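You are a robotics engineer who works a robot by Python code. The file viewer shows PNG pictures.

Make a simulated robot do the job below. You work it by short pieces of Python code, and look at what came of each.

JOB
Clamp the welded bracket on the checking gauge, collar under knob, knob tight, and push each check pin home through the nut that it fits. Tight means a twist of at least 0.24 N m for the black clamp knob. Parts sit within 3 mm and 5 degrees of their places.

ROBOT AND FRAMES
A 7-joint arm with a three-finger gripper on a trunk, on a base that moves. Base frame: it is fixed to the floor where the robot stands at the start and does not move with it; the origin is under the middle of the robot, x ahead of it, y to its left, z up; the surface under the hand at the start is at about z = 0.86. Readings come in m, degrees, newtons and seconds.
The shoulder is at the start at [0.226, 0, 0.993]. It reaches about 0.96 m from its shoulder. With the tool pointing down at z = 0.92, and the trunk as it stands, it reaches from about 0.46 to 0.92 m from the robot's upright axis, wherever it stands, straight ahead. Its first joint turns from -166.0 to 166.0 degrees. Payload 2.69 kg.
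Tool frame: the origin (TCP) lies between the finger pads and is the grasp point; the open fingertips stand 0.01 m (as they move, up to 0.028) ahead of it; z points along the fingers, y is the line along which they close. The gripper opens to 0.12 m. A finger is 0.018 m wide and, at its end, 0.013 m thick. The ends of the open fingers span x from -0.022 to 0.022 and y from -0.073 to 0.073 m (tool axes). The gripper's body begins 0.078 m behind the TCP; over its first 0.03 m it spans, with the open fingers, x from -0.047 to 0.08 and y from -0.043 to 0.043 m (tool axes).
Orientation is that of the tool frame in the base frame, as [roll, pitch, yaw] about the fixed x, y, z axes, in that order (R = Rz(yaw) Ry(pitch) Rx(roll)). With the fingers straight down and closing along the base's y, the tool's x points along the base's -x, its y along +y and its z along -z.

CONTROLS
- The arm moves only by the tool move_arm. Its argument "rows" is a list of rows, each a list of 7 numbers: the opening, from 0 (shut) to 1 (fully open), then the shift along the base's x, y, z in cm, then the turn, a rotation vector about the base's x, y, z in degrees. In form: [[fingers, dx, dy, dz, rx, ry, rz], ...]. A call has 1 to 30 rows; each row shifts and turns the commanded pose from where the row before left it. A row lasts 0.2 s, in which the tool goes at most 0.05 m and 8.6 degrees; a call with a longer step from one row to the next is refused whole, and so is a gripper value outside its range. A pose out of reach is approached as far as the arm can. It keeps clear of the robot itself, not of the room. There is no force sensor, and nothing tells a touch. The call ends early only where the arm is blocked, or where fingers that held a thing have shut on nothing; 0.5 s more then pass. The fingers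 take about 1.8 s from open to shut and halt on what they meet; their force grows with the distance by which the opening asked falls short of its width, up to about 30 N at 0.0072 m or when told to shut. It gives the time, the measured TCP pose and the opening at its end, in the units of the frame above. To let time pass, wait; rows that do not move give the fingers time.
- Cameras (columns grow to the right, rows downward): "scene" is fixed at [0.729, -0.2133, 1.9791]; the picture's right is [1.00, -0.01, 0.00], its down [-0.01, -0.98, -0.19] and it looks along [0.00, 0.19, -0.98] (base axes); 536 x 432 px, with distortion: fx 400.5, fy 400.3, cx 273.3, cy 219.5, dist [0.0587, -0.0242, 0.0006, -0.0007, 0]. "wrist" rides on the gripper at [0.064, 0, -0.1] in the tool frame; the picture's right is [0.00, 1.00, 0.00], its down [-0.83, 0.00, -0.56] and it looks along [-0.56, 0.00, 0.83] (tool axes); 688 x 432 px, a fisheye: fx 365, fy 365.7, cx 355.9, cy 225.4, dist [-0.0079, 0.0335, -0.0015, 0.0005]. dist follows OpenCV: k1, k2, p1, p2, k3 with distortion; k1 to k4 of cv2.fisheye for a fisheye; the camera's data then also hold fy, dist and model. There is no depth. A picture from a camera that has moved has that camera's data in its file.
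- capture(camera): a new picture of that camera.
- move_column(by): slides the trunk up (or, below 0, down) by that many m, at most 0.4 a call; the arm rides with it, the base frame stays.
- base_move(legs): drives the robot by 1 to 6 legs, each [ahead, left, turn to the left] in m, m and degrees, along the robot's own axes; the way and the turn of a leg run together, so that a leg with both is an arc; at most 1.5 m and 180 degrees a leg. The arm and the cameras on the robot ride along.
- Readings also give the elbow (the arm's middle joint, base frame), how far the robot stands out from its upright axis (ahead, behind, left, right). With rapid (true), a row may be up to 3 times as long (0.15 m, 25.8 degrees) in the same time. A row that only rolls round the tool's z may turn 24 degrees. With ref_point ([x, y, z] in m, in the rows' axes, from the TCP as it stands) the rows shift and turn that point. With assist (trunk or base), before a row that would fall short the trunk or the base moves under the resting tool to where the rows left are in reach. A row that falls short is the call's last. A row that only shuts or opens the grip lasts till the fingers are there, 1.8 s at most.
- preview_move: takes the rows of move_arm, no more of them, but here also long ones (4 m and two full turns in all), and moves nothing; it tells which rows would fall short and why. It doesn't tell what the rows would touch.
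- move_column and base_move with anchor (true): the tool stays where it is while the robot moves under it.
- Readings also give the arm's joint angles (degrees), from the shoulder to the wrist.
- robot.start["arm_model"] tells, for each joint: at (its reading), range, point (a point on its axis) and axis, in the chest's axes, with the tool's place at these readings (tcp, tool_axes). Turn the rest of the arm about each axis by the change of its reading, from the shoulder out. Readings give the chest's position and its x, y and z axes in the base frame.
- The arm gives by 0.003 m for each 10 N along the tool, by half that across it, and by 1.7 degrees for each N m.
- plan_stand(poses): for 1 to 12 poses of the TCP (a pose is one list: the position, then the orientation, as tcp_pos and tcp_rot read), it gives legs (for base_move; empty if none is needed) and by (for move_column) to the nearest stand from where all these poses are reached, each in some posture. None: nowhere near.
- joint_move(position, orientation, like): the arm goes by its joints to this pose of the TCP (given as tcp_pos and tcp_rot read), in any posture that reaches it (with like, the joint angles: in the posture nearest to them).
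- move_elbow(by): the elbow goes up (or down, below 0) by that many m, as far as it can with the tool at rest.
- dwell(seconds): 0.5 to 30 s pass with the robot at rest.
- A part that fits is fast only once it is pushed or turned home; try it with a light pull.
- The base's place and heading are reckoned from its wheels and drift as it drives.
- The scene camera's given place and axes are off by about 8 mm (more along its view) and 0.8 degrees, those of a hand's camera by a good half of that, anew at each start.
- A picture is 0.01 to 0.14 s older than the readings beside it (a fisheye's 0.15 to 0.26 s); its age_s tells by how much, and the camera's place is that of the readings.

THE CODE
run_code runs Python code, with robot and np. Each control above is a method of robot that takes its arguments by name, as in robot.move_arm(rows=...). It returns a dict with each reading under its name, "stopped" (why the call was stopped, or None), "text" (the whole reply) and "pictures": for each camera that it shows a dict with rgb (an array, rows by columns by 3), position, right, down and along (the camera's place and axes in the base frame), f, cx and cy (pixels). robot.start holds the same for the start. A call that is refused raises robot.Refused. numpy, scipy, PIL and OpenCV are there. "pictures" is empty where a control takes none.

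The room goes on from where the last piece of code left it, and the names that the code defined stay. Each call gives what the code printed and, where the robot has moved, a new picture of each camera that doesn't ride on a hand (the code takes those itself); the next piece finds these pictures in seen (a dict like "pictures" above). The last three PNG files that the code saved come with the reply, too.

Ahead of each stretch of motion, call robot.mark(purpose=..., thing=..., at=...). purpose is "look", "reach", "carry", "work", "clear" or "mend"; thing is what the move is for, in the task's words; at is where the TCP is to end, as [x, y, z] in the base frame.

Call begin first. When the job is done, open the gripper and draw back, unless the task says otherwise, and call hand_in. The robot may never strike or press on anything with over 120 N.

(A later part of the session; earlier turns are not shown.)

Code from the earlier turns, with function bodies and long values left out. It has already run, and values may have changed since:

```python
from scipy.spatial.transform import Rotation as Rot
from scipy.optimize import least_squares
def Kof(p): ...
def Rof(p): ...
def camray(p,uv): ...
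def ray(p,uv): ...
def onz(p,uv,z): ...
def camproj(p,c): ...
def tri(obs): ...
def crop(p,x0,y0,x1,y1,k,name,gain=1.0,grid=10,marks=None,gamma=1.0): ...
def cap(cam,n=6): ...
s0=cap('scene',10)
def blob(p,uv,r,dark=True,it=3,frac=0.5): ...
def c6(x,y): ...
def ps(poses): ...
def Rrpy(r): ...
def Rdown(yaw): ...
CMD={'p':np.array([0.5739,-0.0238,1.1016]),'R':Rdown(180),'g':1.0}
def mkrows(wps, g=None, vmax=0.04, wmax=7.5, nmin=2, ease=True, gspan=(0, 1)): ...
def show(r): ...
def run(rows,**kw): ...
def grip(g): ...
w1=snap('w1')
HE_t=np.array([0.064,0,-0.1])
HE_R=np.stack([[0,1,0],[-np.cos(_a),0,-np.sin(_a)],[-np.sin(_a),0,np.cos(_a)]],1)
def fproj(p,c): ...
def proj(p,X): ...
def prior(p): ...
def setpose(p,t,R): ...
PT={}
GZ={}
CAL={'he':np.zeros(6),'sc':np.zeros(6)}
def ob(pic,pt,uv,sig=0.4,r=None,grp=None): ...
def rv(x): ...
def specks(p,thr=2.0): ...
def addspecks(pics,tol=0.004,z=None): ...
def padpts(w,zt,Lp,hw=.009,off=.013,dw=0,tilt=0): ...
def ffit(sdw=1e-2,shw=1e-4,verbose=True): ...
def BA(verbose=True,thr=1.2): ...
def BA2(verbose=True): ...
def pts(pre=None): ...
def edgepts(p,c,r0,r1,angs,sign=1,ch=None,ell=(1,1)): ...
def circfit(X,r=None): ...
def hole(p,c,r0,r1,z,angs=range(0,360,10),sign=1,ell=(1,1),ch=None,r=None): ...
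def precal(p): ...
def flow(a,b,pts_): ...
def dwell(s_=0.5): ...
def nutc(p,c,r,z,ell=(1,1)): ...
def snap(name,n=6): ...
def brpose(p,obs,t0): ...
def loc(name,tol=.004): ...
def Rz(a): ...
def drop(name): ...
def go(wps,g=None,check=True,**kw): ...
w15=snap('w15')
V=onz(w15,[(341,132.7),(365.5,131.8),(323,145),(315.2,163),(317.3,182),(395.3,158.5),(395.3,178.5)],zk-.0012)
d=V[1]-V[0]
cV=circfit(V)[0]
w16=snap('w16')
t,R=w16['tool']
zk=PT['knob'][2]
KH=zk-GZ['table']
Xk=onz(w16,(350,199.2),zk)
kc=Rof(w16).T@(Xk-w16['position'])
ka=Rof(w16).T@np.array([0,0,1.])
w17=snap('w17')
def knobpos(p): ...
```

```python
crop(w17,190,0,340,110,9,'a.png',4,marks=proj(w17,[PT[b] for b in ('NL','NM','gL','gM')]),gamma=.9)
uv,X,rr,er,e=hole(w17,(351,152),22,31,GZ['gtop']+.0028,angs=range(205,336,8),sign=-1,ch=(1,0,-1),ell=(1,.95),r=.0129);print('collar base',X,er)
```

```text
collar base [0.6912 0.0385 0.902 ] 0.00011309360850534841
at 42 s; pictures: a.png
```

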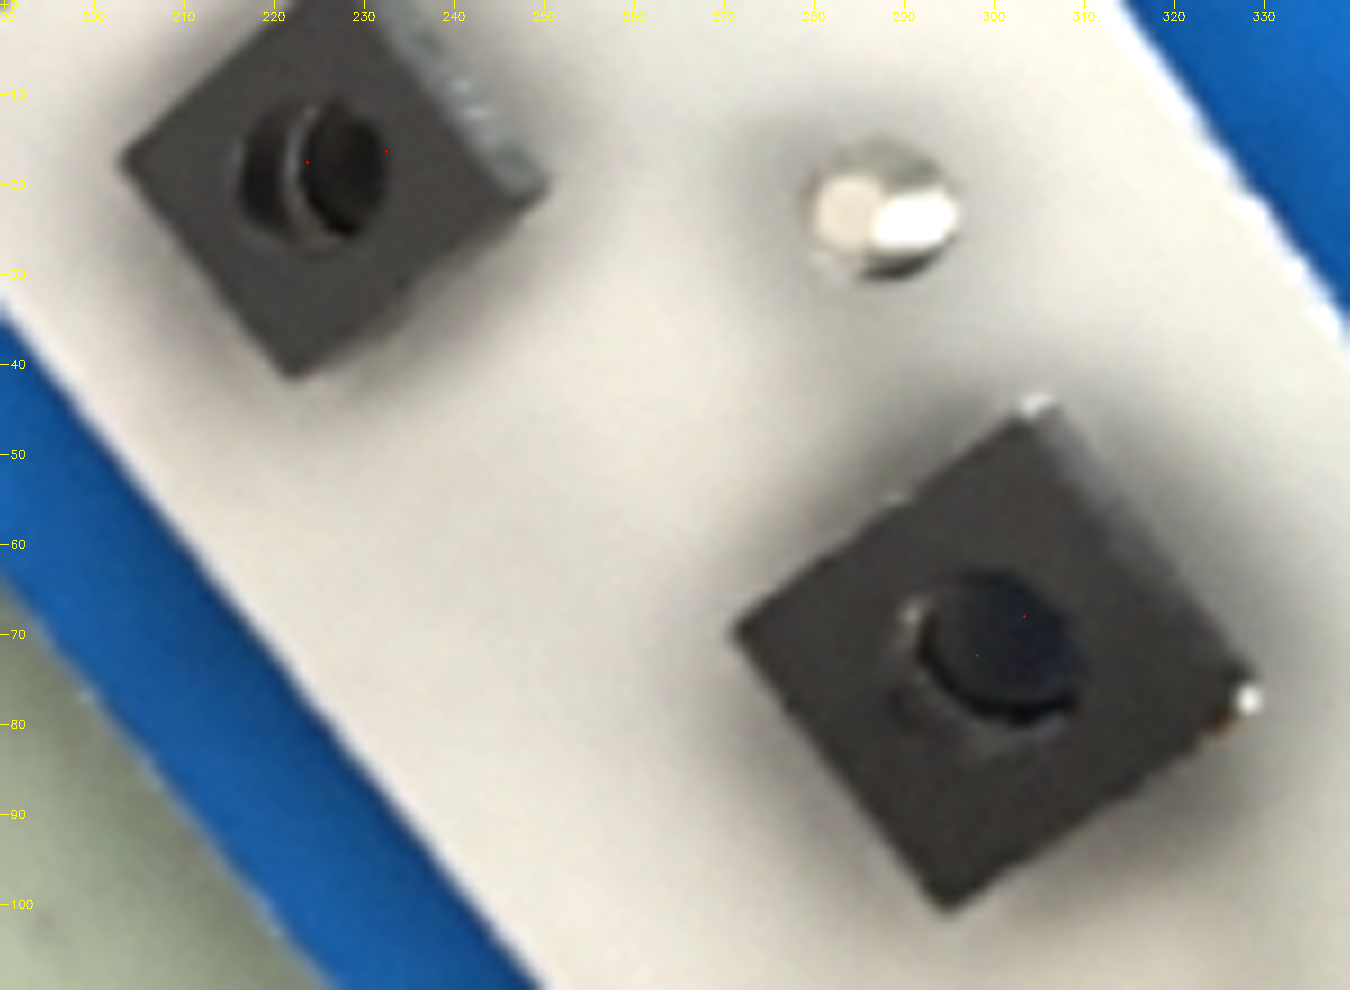

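```python
ob('w17','NL',(299,73.2),.4);ob('w17','NM',(224,19.2),.4);BA2(['w17']);pts('N');pts('stud')
b=knobpos(w17);d=(PT['stud']-b)*100
r=run([[0,float(d[0])+.02,float(d[1]),-.25,0,0,0],[0,0,0,-.4,0,0,0],[0,0,0,-.35,0,0,0]])
dwell(.5)
w18=snap('w18');loc('w18');knobpos(w18)
crop(w18,270,105,440,265,5,'b.png',2.5,marks=[(350,199.2)])
```

```text
w17 30 rms 0.24 d mm [-0.2  0.3  0.3] deg [-0.05  0.08  0.04] tool-cmd [-2.6  1.4 -1.1] [ 0.17 -0.09  0.2 ]
he mm [-0.8  1.9  1.8] +- [0.3 0.3 1. ] deg [ 0.14 -0.06 -0.31] +- [0.05 0.06 0.1 ]
{'bolt': (0.8709, 0.0011), 'gtop': (0.8992, 0.0011), 'plate0': (0.88, 0.0011), 'table': (0.8574, 0.001)} {1: array([-0.0012,  0.0021,  0.0001,  0.0003, -0.0003,  0.0006])}
bad []
NL [ 0.6885 -0.0053  0.9103]
NM [ 0.7007 -0.0415  0.9091]
NS [0.6976 0.0875 0.9015]
stud [0.6916 0.0377 0.922 ]
knob top [0.6908 0.0379 0.9452] axis [ 0.0003 -0.0022  1.    ] bottom [0.6908 0.038  0.9268] to stud [ 0.8598 -0.2444 -4.7464]
t 42.5 stop None tcp [0.6928, 0.0361, 0.9502] [-179.8, 0.2, -122.0] w 0.0324 | err mm [-1.5 -0.2  1.2] deg [ 0.06 -0.28 -0.  ] q [66.6, 107.6, -59.7, 134.7, -56.2, 97.4, -162.9]
t 43.0 stop None tcp [0.6928, 0.0361, 0.9502] [-179.9, 0.2, -122.0] w 0.0324 | err mm [-1.5 -0.2  1.2] deg [ 0.12 -0.19 -0.  ] q [66.6, 107.5, -59.7, 134.6, -56.2, 97.4, -163.0]
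w18 33 rms 0.21 d mm [-0.   0.2 -0. ] deg [-0.01  0.05 -0.04] tool-cmd [-2.9  1.6  0.6] [ 0.08 -0.13  0.18]
he mm [-0.8  1.9  1.9] +- [0.3 0.3 1. ] deg [ 0.13 -0.05 -0.31] +- [0.05 0.06 0.1 ]
{'bolt': (0.8709, 0.0011), 'gtop': (0.8992, 0.0011), 'plate0': (0.88, 0.0011), 'table': (0.8574, 0.001)} {1: array([-0.0012,  0.0021,  0.0001,  0.0003, -0.0003,  0.0007])}
bad []
knob top [0.6915 0.0379 0.9369] axis [-0.0003 -0.0007  1.    ] bottom [0.6915 0.0379 0.9185] to stud [ 0.1134 -0.1604  3.5368]
at 43 s; pictures: scene, b.png
```

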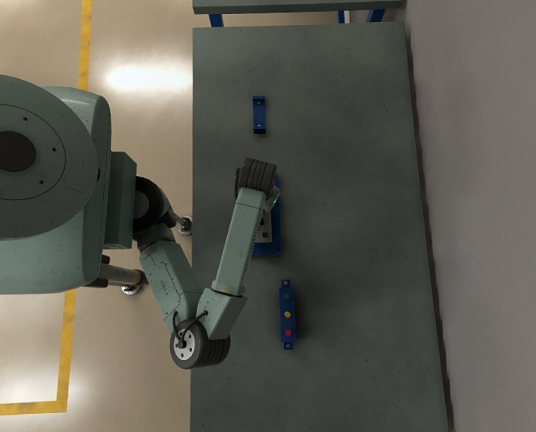

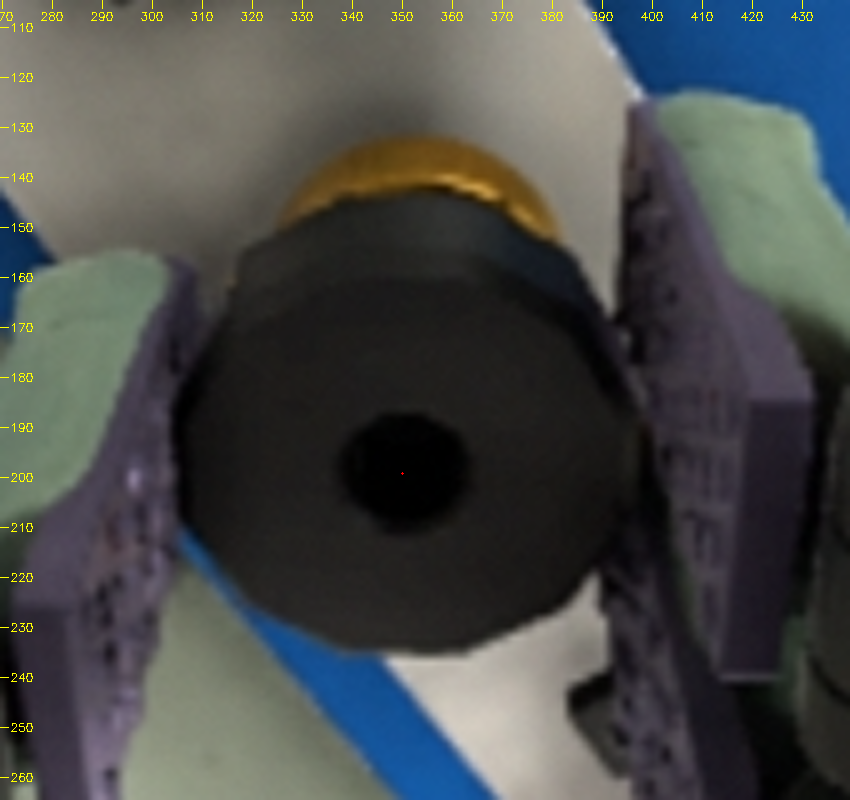

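```python
robot.mark(purpose='work',thing='black clamp knob',at=[0.693,0.036,0.944])
r=run([[0,0,0,-.15,0,0,0],[0,0,0,-.15,0,0,0]])
dwell(.5)
def quick(name,n=4):
    # pose of one picture from known points only
    p=snap(name,n);sp=specks(p);names=[b for b in PT if b.startswith('sp')];Q=np.array([PT[b] for b in names])
    t0,R0=p['tool'];x=np.zeros(6)
    def pose(x):
        t=t0+x[:3];R=rv(x[3:])@R0;return t+R@(HE_t+CAL['he'][:3]),R@rv(CAL['he'][3:])@HE_R,t,R
    for tol in(7,3,1.3):
        t,R,_,_=pose(x);U=fproj(p,(Q-t)@R);D=np.linalg.norm(sp[:,None]-U[None],axis=2);j=D.argmin(1);m=D.min(1)<tol
        def f(x):
            t,R,_,_=pose(x);return np.r_[((fproj(p,(Q[j[m]]-t)@R)-sp[m])/.35).ravel(),x/np.r_[.002,.002,.002,.008,.008,.03]]
        s_=least_squares(f,x,loss='soft_l1',x_scale=1e-3);x=s_.x
    t,R,tt,Rt=pose(x);setpose(p,t,R);p['tool']=(tt,Rt)
    print(name,m.sum(),'rms %.2f'%(np.sqrt(np.mean(s_.fun[:-6]**2))*.35),'tool',tt,Rot.from_matrix(Rt).as_euler('xyz',degrees=True),'-cmd',np.round((tt-CMD['p'])*1e3,1),np.round((Rot.from_matrix(Rt)*CMD['R'].inv()).as_rotvec(degrees=True),2))
    return p
w19=quick('w19');knobpos(w19)
crop(w19,270,105,440,265,5,'b.png',2.5,marks=[(350,199.2)])
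```

```text
t 43.5 stop None tcp [0.6929, 0.0361, 0.9502] [180.0, 0.2, -122.0] w 0.0324 | err mm [-1.4 -0.2  4.2] deg [ 0.17 -0.11  0.  ] q [66.5, 107.5, -59.8, 134.6, -56.3, 97.4, -163.0]
t 44.0 stop None tcp [0.6929, 0.0361, 0.9502] [180.0, 0.2, -122.0] w 0.0324 | err mm [-1.4 -0.2  4.2] deg [ 0.17 -0.11  0.  ] q [66.5, 107.5, -59.9, 134.5, -56.2, 97.4, -163.0]
w19 32 rms 0.23 tool [0.6915 0.0378 0.9496] [ 179.9241    0.1476 -121.8046] -cmd [-2.8  1.5  3.6] [ 0.17 -0.01  0.2 ]
knob top [0.6916 0.0378 0.9369] axis [ 0.0017 -0.0021  1.    ] bottom [0.6916 0.0379 0.9185] to stud [ 0.009  -0.1368  3.5552]
at 44 s; pictures: scene, b.png
```

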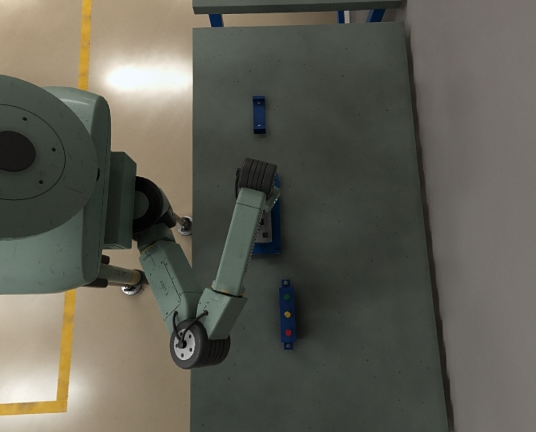

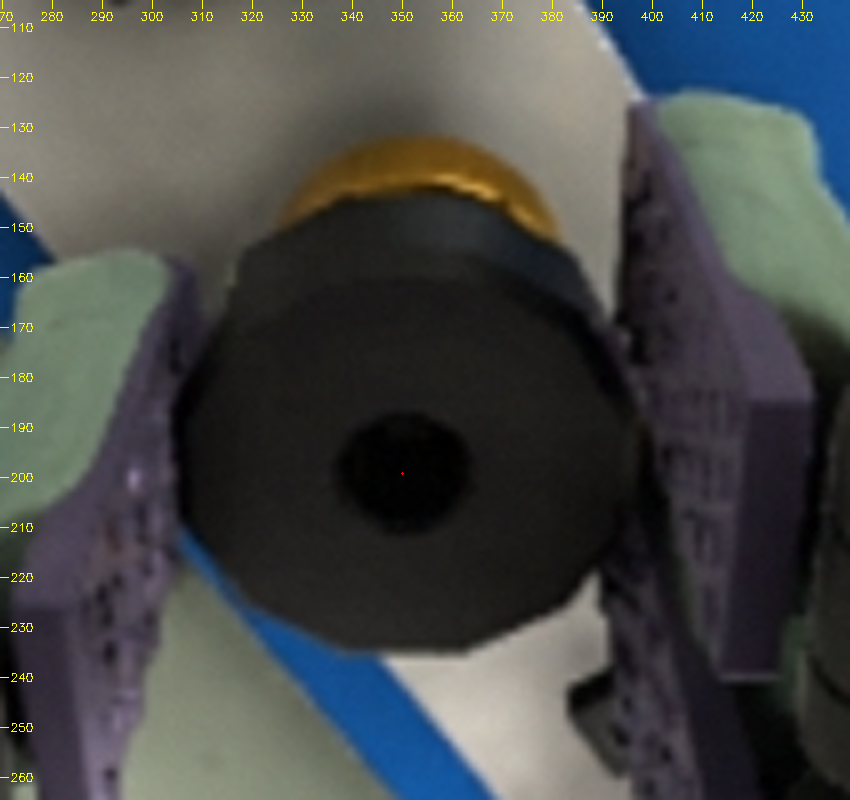

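```python
def roll(total,g,step=22):
    n=int(np.ceil(abs(total)/step))+1;wt=np.ones(n)
    if n>=3: wt[0]=wt[-1]=.5
    return [[g,0,0,0,0,0,float(total*w_/wt.sum())] for w_ in wt]
rows=roll(-330,0);tx=robot.preview_move(rows=rows)['text'];print(tx)
if 'every row' in tx:
    r=run(rows);dwell(.5)
    w20=quick('w20');knobpos(w20)
    crop(w20,0,0,688,432,2,'a.png',1.5,grid=20)
    crop(w20,270,105,440,265,5,'b.png',2.5,marks=[(350,199.2)])
```

```text
every row is in reach
t 47.6 stop None tcp [0.6933, 0.0373, 0.9484] [179.7, 0.3, -91.6] w 0.0324 | err mm [-1.   1.   2.4] deg [0.31 0.29 0.4 ] q [70.3, 114.0, -61.8, 134.4, -53.3, 91.3, 162.2]
t 48.1 stop None tcp [0.6933, 0.0373, 0.9484] [179.7, 0.2, -91.7] w 0.0324 | err mm [-1.   1.   2.4] deg [0.21 0.29 0.3 ] q [70.4, 114.0, -61.8, 134.4, -53.3, 91.3, 162.3]
w20 24 rms 0.19 tool [0.6915 0.0376 0.9486] [179.7422   0.1593 -91.5158] -cmd [-2.8  1.4  2.6] [0.17 0.25 0.48]
knob top [0.6915 0.0377 0.9359] axis [ 0.0057 -0.0013  1.    ] bottom [0.6914 0.0377 0.9175] to stud [ 0.2047 -0.0323  4.5108]
at 48 s; pictures: scene, a.png, b.png
```

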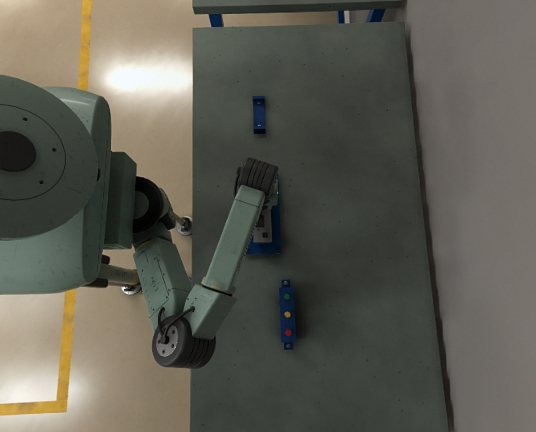

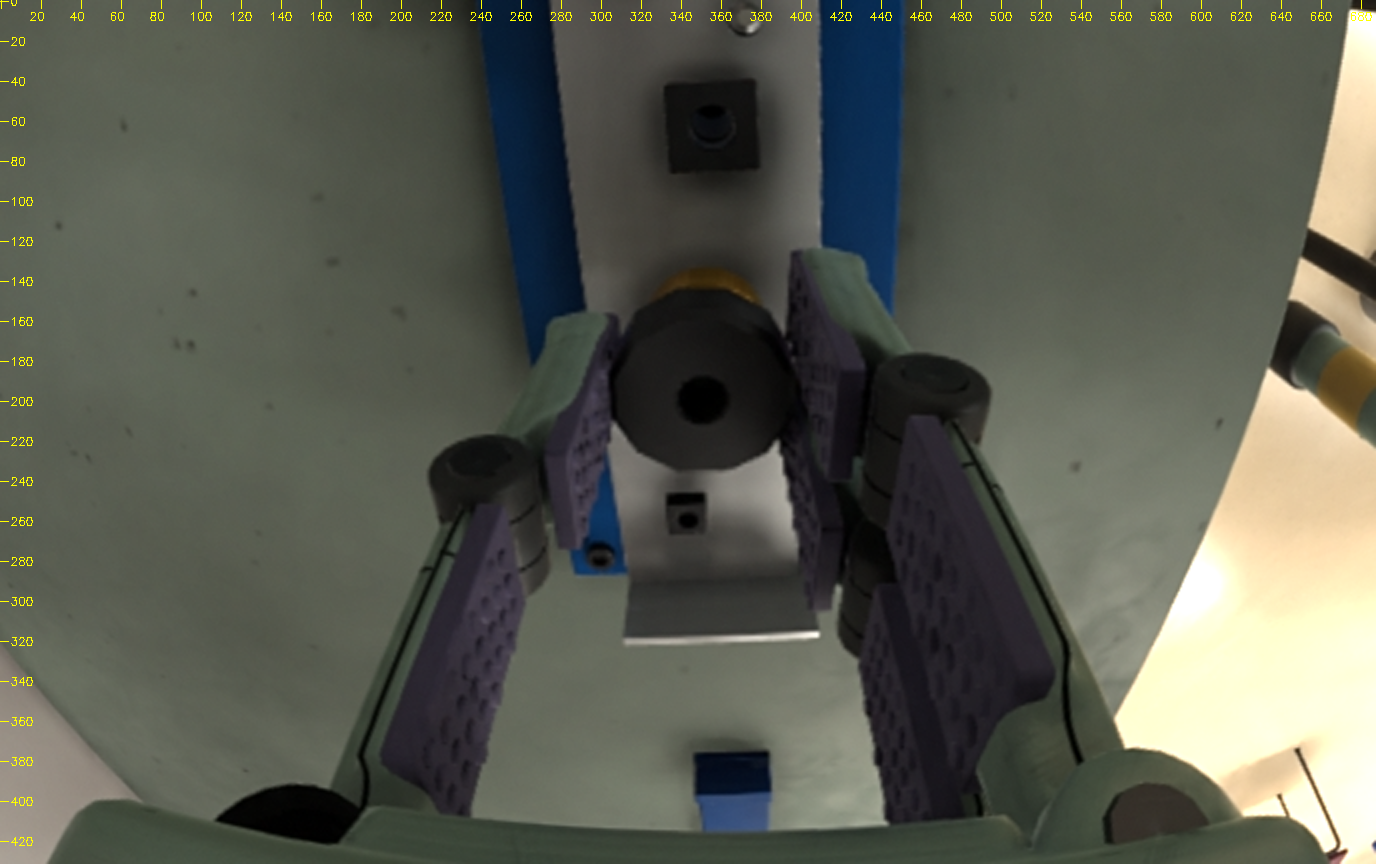

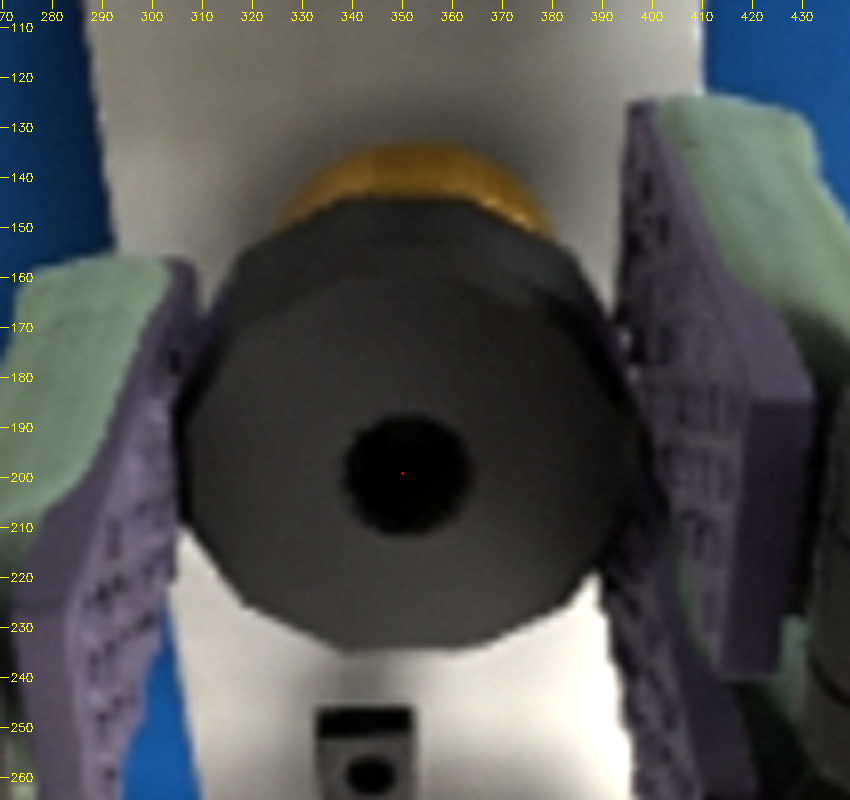

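```python
r=run([[0,0,0,.28,0,0,0],[.37,0,0,0,0,0,0]]+roll(330,.37,23))
dwell(.5)
w21=quick('w21')
def knobmeas(p,name=None):
    # knob top height and polygon phase from the picture, given that it is on the stud axis
    uv,d=blob(p,(350.5,199),19,frac=.55)
    dr=ray(p,uv)[0];o=p['position'];s_=((PT['stud']-o)[:2]@dr[:2])/(dr[:2]@dr[:2]);X=o+s_*dr
    t,R=p['tool']
    e=edgepts(p,uv,30,46,np.arange(42,139,2),sign=1);P=(onz(p,e,X[2])-X)@R;ang=np.arctan2(P[:,1],P[:,0]);rr=np.hypot(P[:,0],P[:,1])
    best=min((np.median(np.abs((lambda A,y:y-A@np.linalg.lstsq(A,y,rcond=None)[0])(np.c_[np.ones(len(ang)),np.sin(ang)],rr*np.cos((ang-ph+np.pi/12)%(np.pi/6)-np.pi/12)))),np.degrees(ph)) for ph in np.radians(np.arange(-15,15,.5)))
    print('knob uv',uv,'top',X,'in tool',np.round(R.T@(X-t)*1e3,1),'phase about tool z',round(best[1],1),'fit',round(best[0]*1e3,3))
    if name: crop(p,270,105,440,265,5,name,2.5,marks=np.r_[[uv]])
    return X,best[1]
knobmeas(w21,'b.png')
```

```text
t 52.4 stop None tcp [0.6951, 0.0364, 0.9496] [179.6, 0.2, -121.7] w 0.0442 | err mm [0.8 0.1 0.8] deg [0.38 0.23 0.3 ] q [61.3, 99.3, -57.2, 134.1, -59.3, 105.5, -158.4]
t 52.9 stop None tcp [0.6949, 0.0366, 0.9495] [179.7, 0.2, -121.9] w 0.0442 | err mm [0.6 0.3 0.7] deg [0.33 0.15 0.1 ] q [61.3, 99.4, -57.2, 134.1, -59.2, 105.4, -158.2]
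w21 32 rms 0.20 tool [0.6938 0.0378 0.9491] [ 179.6729    0.2072 -121.7306] -cmd [-0.4  1.5  0.3] [0.35 0.17 0.27]
knob uv [355.9402 194.6893] top [0.6914 0.0378 0.9356] in tool [ 1.3  2.  13.6] phase about tool z -1.0 fit 0.056
at 53 s; pictures: scene, b.png
```

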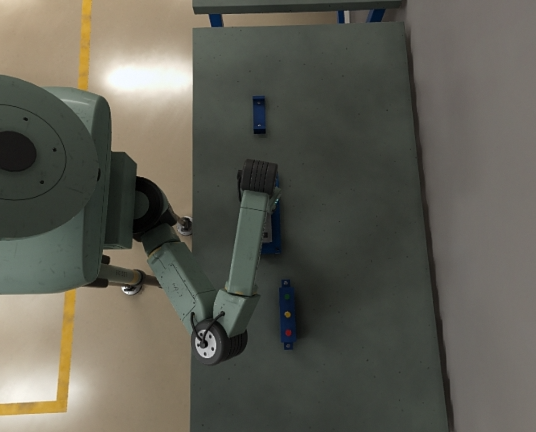

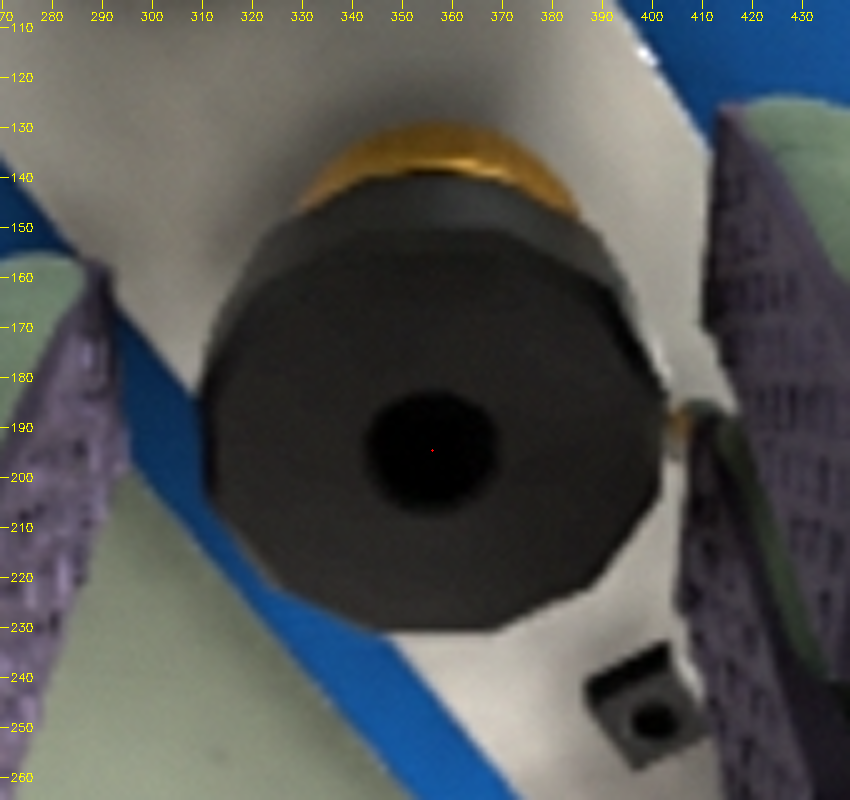

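```python
def stroke(p,X,ang=330,back=True,name='k'):
    t,R=p['tool'];d=(PT['stud']-t)*100*.85
    dz=float(np.clip((X[2]+.0135-t[2])*100,-.15,.15))
    rows=[[.33,float(d[0]),float(d[1]),dz,0,0,0],[0,0,0,0,0,0,0]]
    rr=roll(-ang,0,23)
    # feed with the thread before the pure rolls
    rows+=[[0,0,0,-.125*ang/360,0,0,0]]+rr
    tx=robot.preview_move(rows=rows)['text'];assert 'every row' in tx,tx
    r=run(rows);assert not r['stopped']
    e=(Rrpy(r['tcp_rot'])*CMD['R'].inv()).as_rotvec(degrees=True)[2]
    if not back or e>.9 or r['grip_width']>.0332: print('holding',e);return None,None
    r=run([[.37,0,0,0,0,0,0]]+roll(ang,.37,23));assert not r['stopped']
    dwell(.5);p=quick(name);X,ph=knobmeas(p,name+'.png');return p,X
X,ph=knobmeas(w21)
p,X=stroke(w21,X,name='k2')
if p is not None: p,X=stroke(p,X,name='k3')
```

```text
knob uv [355.9402 194.6893] top [0.6914 0.0378 0.9356] in tool [ 1.3  2.  13.6] phase about tool z -1.0 fit 0.056
t 57.9 stop None tcp [0.6932, 0.0373, 0.9474] [179.7, 0.1, -92.0] w 0.0322 | err mm [ 0.8  1.1 -0.2] deg [0.11 0.3  0.  ] q [71.6, 116.2, -62.3, 134.6, -52.3, 89.3, 161.1]
t 62.3 stop None tcp [0.6935, 0.0357, 0.9493] [179.8, 0.0, -122.0] w 0.0444 | err mm [ 1.1 -0.5  1.7] deg [0.11 0.17 0.  ] q [62.4, 100.7, -57.5, 134.7, -58.6, 104.0, -158.7]
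t 62.8 stop None tcp [0.6935, 0.0358, 0.9493] [179.8, 0.1, -122.0] w 0.0444 | err mm [ 1.1 -0.4  1.7] deg [0.19 0.12 0.  ] q [62.4, 100.7, -57.5, 134.7, -58.6, 104.0, -158.7]
k2 33 rms 0.16 tool [0.6905 0.0376 0.9486] [ 179.8331    0.1812 -121.665 ] -cmd [-1.8  1.4  1. ] [0.24 0.05 0.34]
knob uv [349.0941 198.1592] top [0.6913 0.038  0.9341] in tool [-0.6 -0.5 14.5] phase about tool z -1.5 fit 0.067
t 67.3 stop None tcp [0.6923, 0.0365, 0.9461] [179.7, 0.0, -92.2] w 0.0328 | err mm [-1.   0.2  0.6] deg [ 0.01  0.3  -0.2 ] q [70.3, 113.9, -62.2, 134.7, -53.7, 91.0, 162.8]
t 72.1 stop None tcp [0.6936, 0.0365, 0.9453] [179.7, 0.0, -122.1] w 0.0445 | err mm [ 0.3  0.2 -0.2] deg [ 0.16  0.25 -0.1 ] q [61.8, 99.4, -57.7, 134.7, -59.5, 104.8, -158.3]
t 72.6 stop None tcp [0.6936, 0.0365, 0.9453] [179.7, 0.0, -122.1] w 0.0445 | err mm [ 0.3  0.2 -0.2] deg [ 0.16  0.25 -0.1 ] q [61.8, 99.4, -57.7, 134.7, -59.5, 104.8, -158.3]
k3 31 rms 0.20 tool [0.6927 0.0371 0.9452] [ 179.6938    0.1712 -121.8809] -cmd [-0.6  0.8 -0.3] [0.31 0.17 0.12]
knob uv [353.9696 200.3368] top [0.6915 0.0378 0.9336] in tool [ 0.1  1.3 11.7] phase about tool z -4.0 fit 0.129
at 73 s; pictures: scene, k2.png, k3.png
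```

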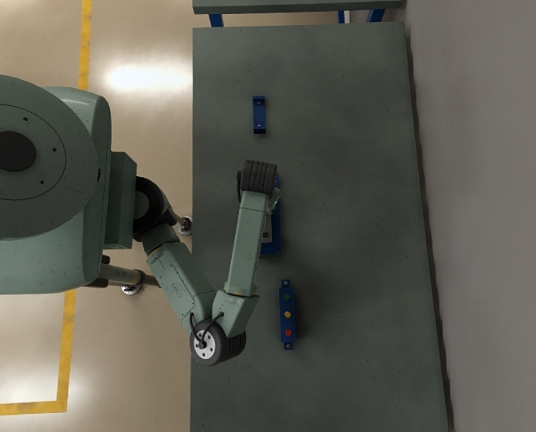

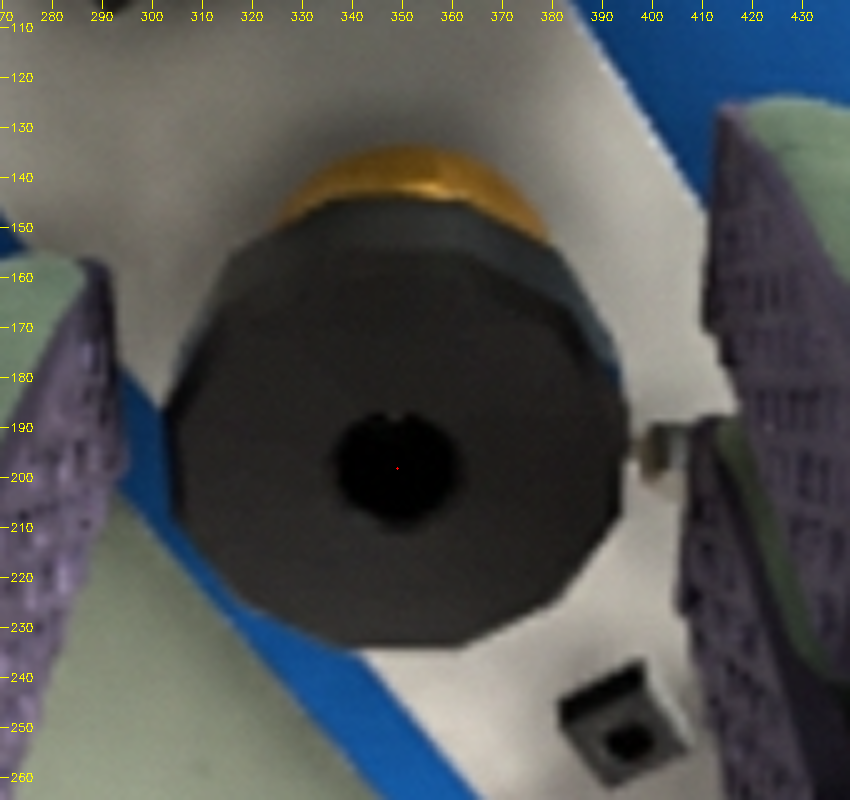

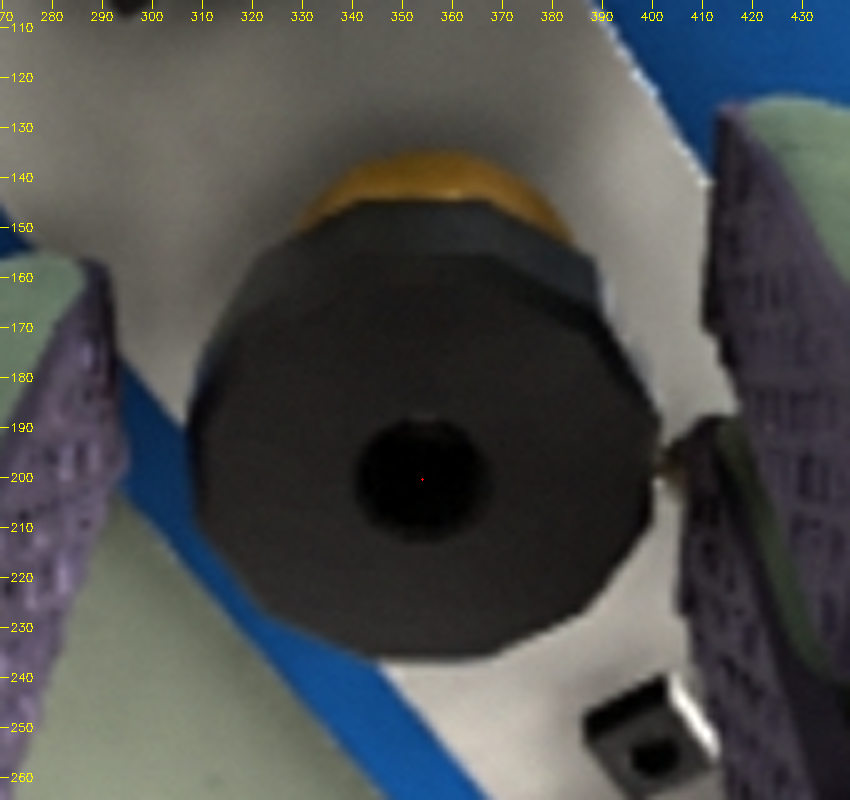

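```python
p,X=stroke(p,X,name='k4')
if p is not None:
    stroke(p,X,ang=240,back=False)
    dwell(.5);p=quick('k5a');X,ph=knobmeas(p,'k5a.png')
```

```text
t 77.2 stop None tcp [0.6943, 0.0363, 0.9465] [179.7, 0.1, -92.0] w 0.0328 | err mm [ 2.  -0.5  0.7] deg [0.11 0.3  0.  ] q [71.6, 116.3, -62.6, 134.8, -52.6, 88.9, 161.2]
t 81.7 stop None tcp [0.6933, 0.0369, 0.9456] [179.8, 0.1, -121.7] w 0.0448 | err mm [ 1.   0.1 -0.2] deg [0.19 0.12 0.3 ] q [62.7, 101.1, -58.3, 135.0, -58.9, 103.0, -159.2]
t 82.2 stop None tcp [0.6929, 0.0364, 0.9458] [179.8, 0.1, -121.8] w 0.0448 | err mm [ 0.6 -0.4 -0. ] deg [0.19 0.12 0.2 ] q [62.8, 101.2, -58.2, 135.0, -58.8, 103.0, -159.0]
k4 33 rms 0.15 tool [0.6908 0.0381 0.9455] [ 179.7961    0.1293 -121.6586] -cmd [-1.6  1.3 -0.3] [0.22 0.11 0.34]
knob uv [348.5162 198.2758] top [0.6913 0.0379 0.9321] in tool [-0.  -0.6 13.3] phase about tool z 0.0 fit 0.048
t 86.3 stop None tcp [0.6933, 0.0362, 0.9443] [179.8, 0.2, -1.9] w 0.0329 | err mm [ 0.3 -0.3 -0.8] deg [-0.19  0.21  0.1 ] q [68.5, 111.2, -61.6, 134.9, -55.0, 93.6, 74.8]
holding 0.10034886277258331
t 86.8 stop None tcp [0.6933, 0.0362, 0.9443] [179.8, 0.3, -2.0] w 0.0329 | err mm [ 0.3 -0.3 -0.8] deg [-0.19  0.31  0.  ] q [68.5, 111.3, -61.6, 134.9, -55.0, 93.6, 74.9]
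k5a 13 rms 0.17 tool [0.6906 0.0373 0.9443] [179.7764   0.3212  -1.9959] -cmd [-2.4  0.8 -0.9] [-0.21  0.33  0.  ]
knob uv [349.9493 197.6821] top [0.6916 0.0373 0.9324] in tool [ 1.  -0.1 11.9] phase about tool z 2.5 fit 0.13
at 87 s; pictures: scene, k4.png, k5a.png
```

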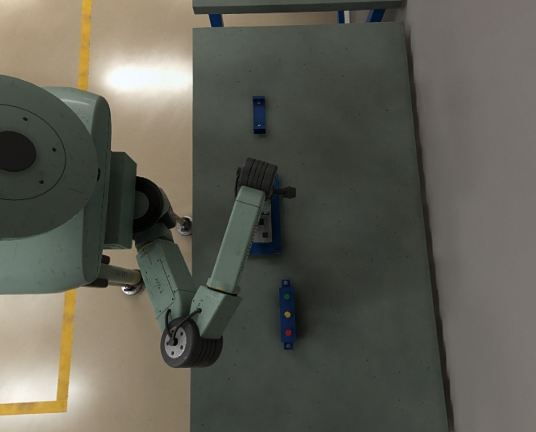

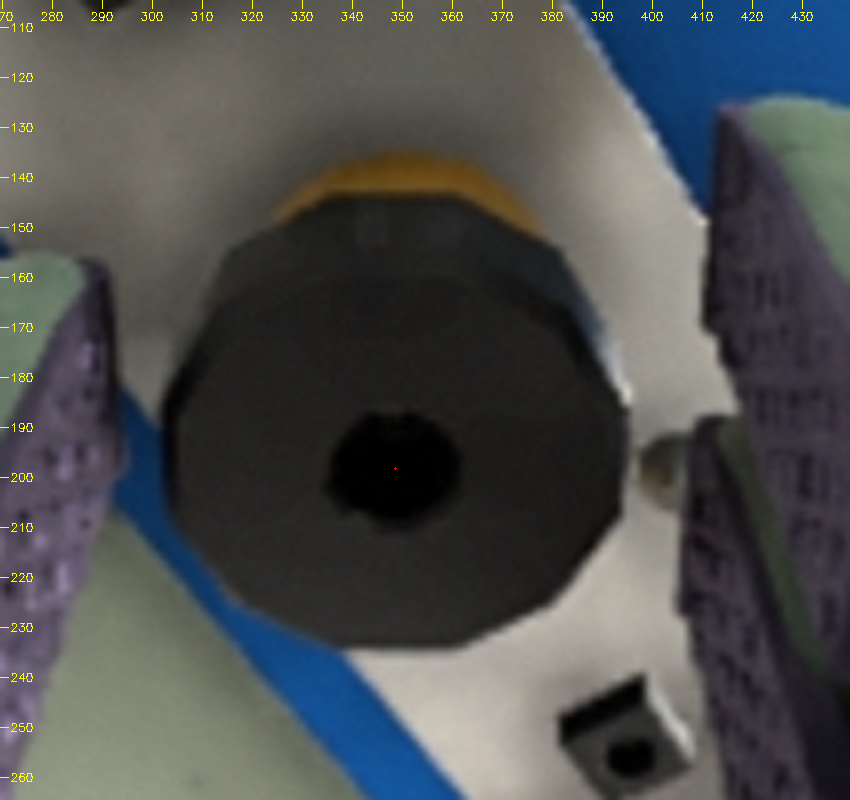

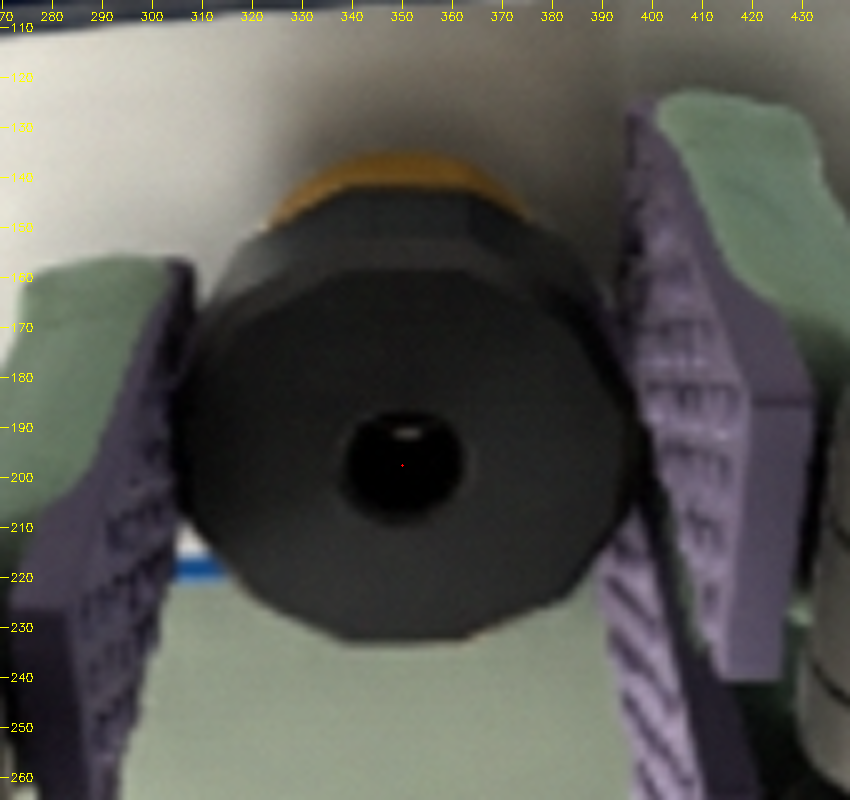

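```python
def lag(r): return (Rrpy(r['tcp_rot'])*CMD['R'].inv()).as_rotvec(degrees=True)[2]
r=run(roll(-90,0,18));dwell(.5);p=quick('k5b');X,ph=knobmeas(p,'k5b.png')
yl=(Rot.from_matrix(p['tool'][1])*CMD['R'].inv()).as_rotvec(degrees=True)[2]
if yl<.6 and r['grip_width']<.0333 and abs(ph)<5:
    r=run([[.37,0,0,0,0,0,0]]+roll(330,.37,23));dwell(.5);p=quick('k5');X,ph=knobmeas(p,'k5.png')
```

```text
t 88.3 stop None tcp [0.6938, 0.0366, 0.9439] [179.7, 0.2, -92.0] w 0.0329 | err mm [ 0.8  0.1 -1.2] deg [0.21 0.29 0.  ] q [70.7, 114.4, -62.4, 135.0, -53.5, 90.2, 162.4]
t 88.8 stop None tcp [0.6938, 0.0366, 0.9439] [179.7, 0.2, -92.0] w 0.0329 | err mm [ 0.8  0.1 -1.2] deg [0.21 0.29 0.  ] q [70.7, 114.5, -62.4, 135.0, -53.5, 90.2, 162.4]
k5b 22 rms 0.21 tool [0.6915 0.0381 0.9443] [179.7751   0.1972 -91.8398] -cmd [-1.6  1.7 -0.8] [0.2  0.22 0.16]
knob uv [350.7657 198.0372] top [0.6912 0.0377 0.9317] in tool [ 0.4  0.2 12.6] phase about tool z 0.5 fit 0.046
t 93.1 stop None tcp [0.6943, 0.036, 0.9452] [-180.0, 0.4, -121.6] w 0.0445 | err mm [ 1.3 -0.5  0.1] deg [ 0.34 -0.21  0.4 ] q [62.5, 100.4, -58.0, 134.9, -59.4, 103.6, -159.2]
t 93.6 stop None tcp [0.6943, 0.0359, 0.945] [-179.9, 0.4, -121.8] w 0.0445 | err mm [ 1.3 -0.6 -0.1] deg [ 0.29 -0.3   0.2 ] q [62.5, 100.5, -58.1, 134.9, -59.4, 103.5, -159.0]
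k5 33 rms 0.19 tool [0.6931 0.0379 0.9452] [-179.9478    0.4225 -121.5763] -cmd [0.  1.4 0. ] [ 0.33 -0.27  0.42]
knob uv [354.4677 194.5374] top [0.6914 0.0379 0.9311] in tool [ 1.   1.4 14.1] phase about tool z 0.5 fit 0.079
at 94 s; pictures: scene, k5b.png, k5.png
```

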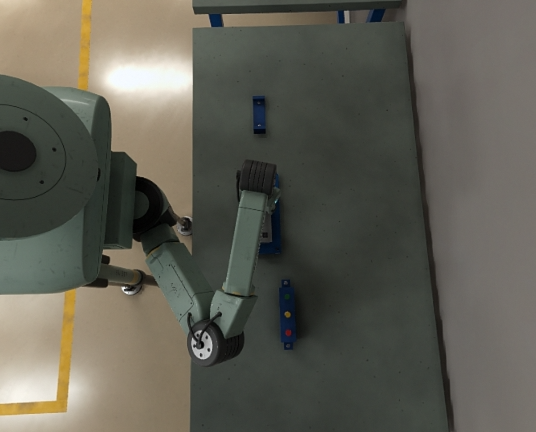

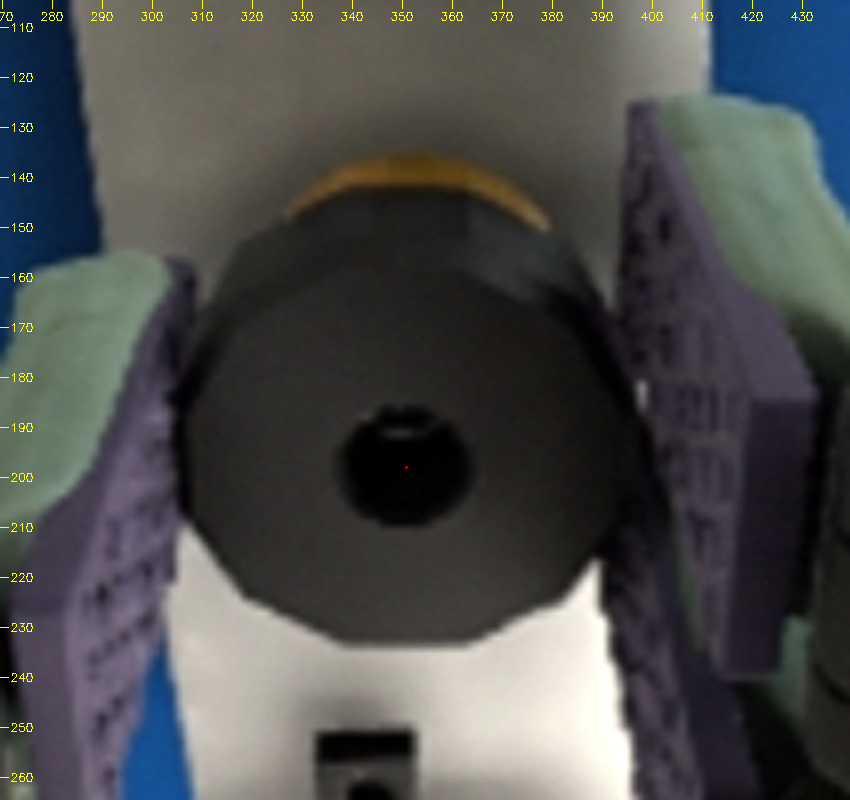

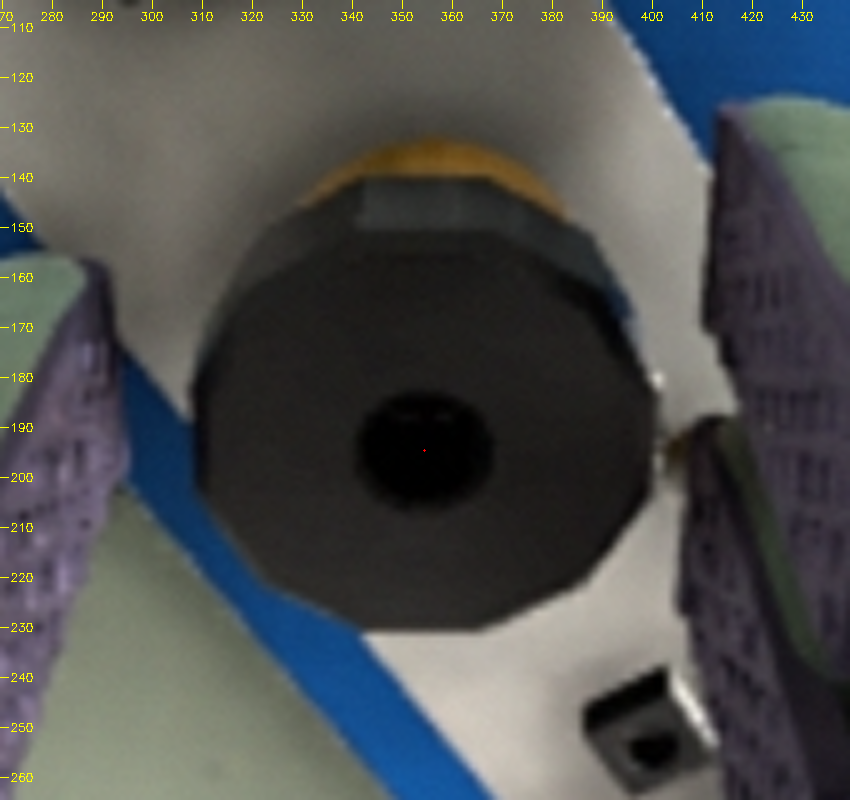

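```python
t,R=p['tool'];d=(PT['stud']-t)*100*.6
r=run([[.33,float(d[0]),float(d[1]),-.06,0,0,0],[0,0,0,0,0,0,0],[0,0,0,-.06,0,0,0]]+roll(-60,0,15))
turned=60
while True:
    q=snap('tmp',3);X,ph=knobmeas(q)
    if lag(r)>.6 or r['grip_width']>.0334 or r['stopped'] or abs(ph)>5.5 or turned>=330: break
    r=run([[0,0,0,0,0,0,-15]]*3);turned+=45
print('turned',turned)
dwell(.5);p=quick('k6');X,ph=knobmeas(p,'k6.png')
```

```text
t 95.9 stop None tcp [0.6931, 0.0361, 0.9447] [179.8, 0.3, 177.8] w 0.0326 | err mm [ 0.9 -0.3  0.8] deg [ 0.19 -0.31 -0.2 ] q [68.6, 110.3, -61.2, 135.2, -55.6, 93.9, -104.8]
knob uv [350.7833 196.6386] top [0.6916 0.0379 0.9294] in tool [-0.2  0.1 14.8] phase about tool z 1.5 fit 0.057
t 97.5 stop None tcp [0.693, 0.0359, 0.9445] [179.9, 0.2, 132.9] w 0.0326 | err mm [ 0.8 -0.5  0.6] deg [-0.08 -0.21 -0.1 ] q [68.5, 110.4, -61.2, 135.3, -55.7, 93.9, -59.7]
knob uv [350.8463 196.4121] top [0.6916 0.0377 0.9289] in tool [-0.3  0.2 15.2] phase about tool z -1.0 fit 0.235
t 98.5 stop None tcp [0.6927, 0.0359, 0.9444] [179.7, 0.2, 88.3] w 0.0326 | err mm [ 0.5 -0.5  0.5] deg [-0.21 -0.29  0.3 ] q [68.3, 110.3, -61.2, 135.3, -55.7, 94.2, -14.9]
knob uv [349.2657 196.5474] top [0.6906 0.0378 0.9287] in tool [-0.3 -0.4 15.1] phase about tool z -1.5 fit 0.426
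t 99.6 stop None tcp [0.6938, 0.0373, 0.9449] [179.9, 0.3, 43.6] w 0.0326 | err mm [1.6 0.9 1. ] deg [-0.28  0.15  0.6 ] q [67.7, 110.0, -61.2, 134.9, -55.7, 94.8, 30.2]
knob uv [351.5585 198.7399] top [0.6912 0.0381 0.9283] in tool [-1.5  0.4 15.5] phase about tool z 9.5 fit 0.132
turned 195
t 100.1 stop None tcp [0.6939, 0.0373, 0.9449] [179.9, 0.3, 43.5] w 0.0326 | err mm [1.7 0.9 1. ] deg [-0.28  0.15  0.5 ] q [67.7, 110.0, -61.2, 134.9, -55.7, 94.8, 30.2]
k6 11 rms 0.20 tool [0.6918 0.0382 0.944 ] [179.8843   0.1842  43.6665] -cmd [-0.3  1.8  0. ] [-0.21  0.05  0.67]
knob uv [350.5445 199.9804] top [0.6916 0.0378 0.9312] in tool [-0.4  0.1 12.8] phase about tool z 8.0 fit 0.1
at 100 s; pictures: scene, k6.png
```

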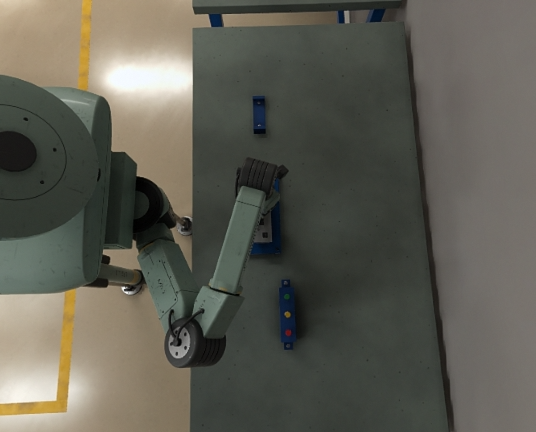

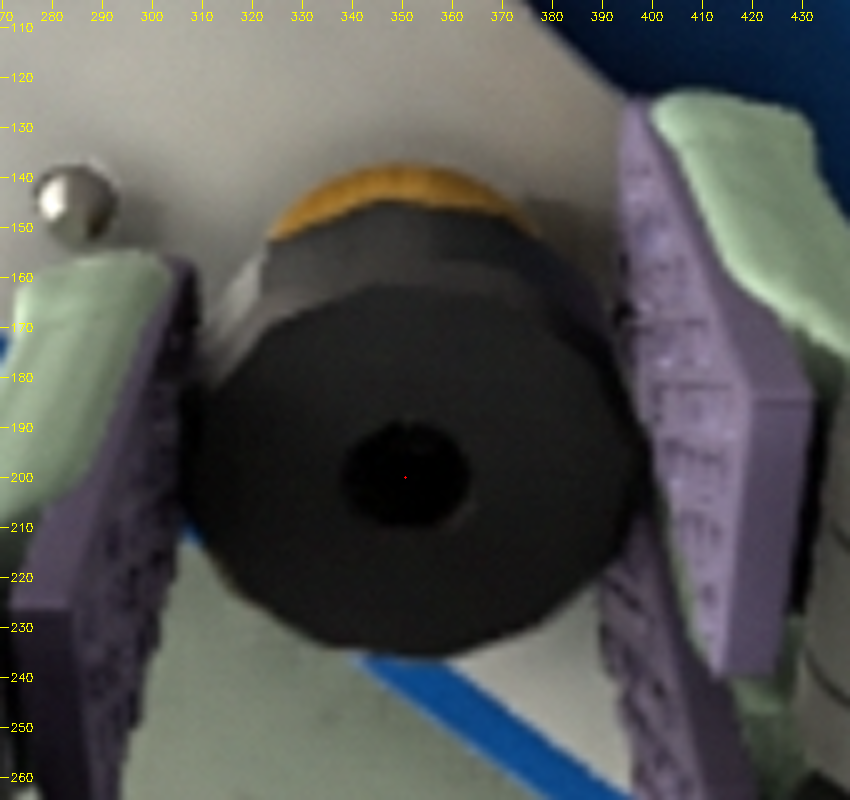

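```python
for i in range(2):
    r=run([[0,0,0,0,0,0,-5]]*3);dwell(.5);p=quick('k7%d'%i);X,ph=knobmeas(p,'k7%d.png'%i)
    print('world phase',(Rot.from_matrix(p['tool'][1]).as_euler('xyz',degrees=True)[2]-ph)%30)
```

```text
t 101.0 stop None tcp [0.6958, 0.0369, 0.9448] [179.9, -0.4, 29.0] w 0.0326 | err mm [3.6 0.5 0.9] deg [ 0.1 -0.4  1. ] q [68.1, 110.0, -61.1, 135.2, -55.9, 94.3, 44.5]
t 101.5 stop None tcp [0.6958, 0.0369, 0.9448] [180.0, -0.3, 28.9] w 0.0326 | err mm [3.6 0.5 0.9] deg [ 0.14 -0.26  0.9 ] q [68.1, 110.0, -61.1, 135.2, -55.9, 94.3, 44.7]
k70 20 rms 0.20 tool [0.6921 0.0378 0.944 ] [179.8642  -0.3036  29.0968] -cmd [-0.   1.4  0. ] [ 0.03 -0.33  1.1 ]
knob uv [349.8383 200.8704] top [0.6916 0.0377 0.9316] in tool [-0.6 -0.2 12.4] phase about tool z -7.0 fit 0.161
world phase 6.096792780285732
t 102.4 stop None tcp [0.6935, 0.0366, 0.9463] [179.9, -0.1, 13.6] w 0.0326 | err mm [1.3 0.2 2.4] deg [-0.07 -0.12  0.6 ] q [67.9, 110.0, -61.1, 135.1, -55.7, 94.5, 60.2]
t 102.9 stop None tcp [0.6935, 0.0366, 0.9463] [179.9, -0.1, 13.5] w 0.0326 | err mm [1.3 0.2 2.4] deg [-0.07 -0.12  0.5 ] q [68.0, 110.0, -61.1, 135.1, -55.7, 94.5, 60.2]
k71 17 rms 0.17 tool [0.6913 0.0379 0.944 ] [179.9046   0.0933  13.55  ] -cmd [-0.8  1.6  0.1] [-0.11  0.07  0.55]
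knob uv [351.0179 197.7789] top [0.6916 0.0377 0.9308] in tool [ 0.2  0.2 13.2] phase about tool z 8.5 fit 0.131
world phase 5.049956142038777
at 103 s; pictures: scene, k70.png, k71.png
```

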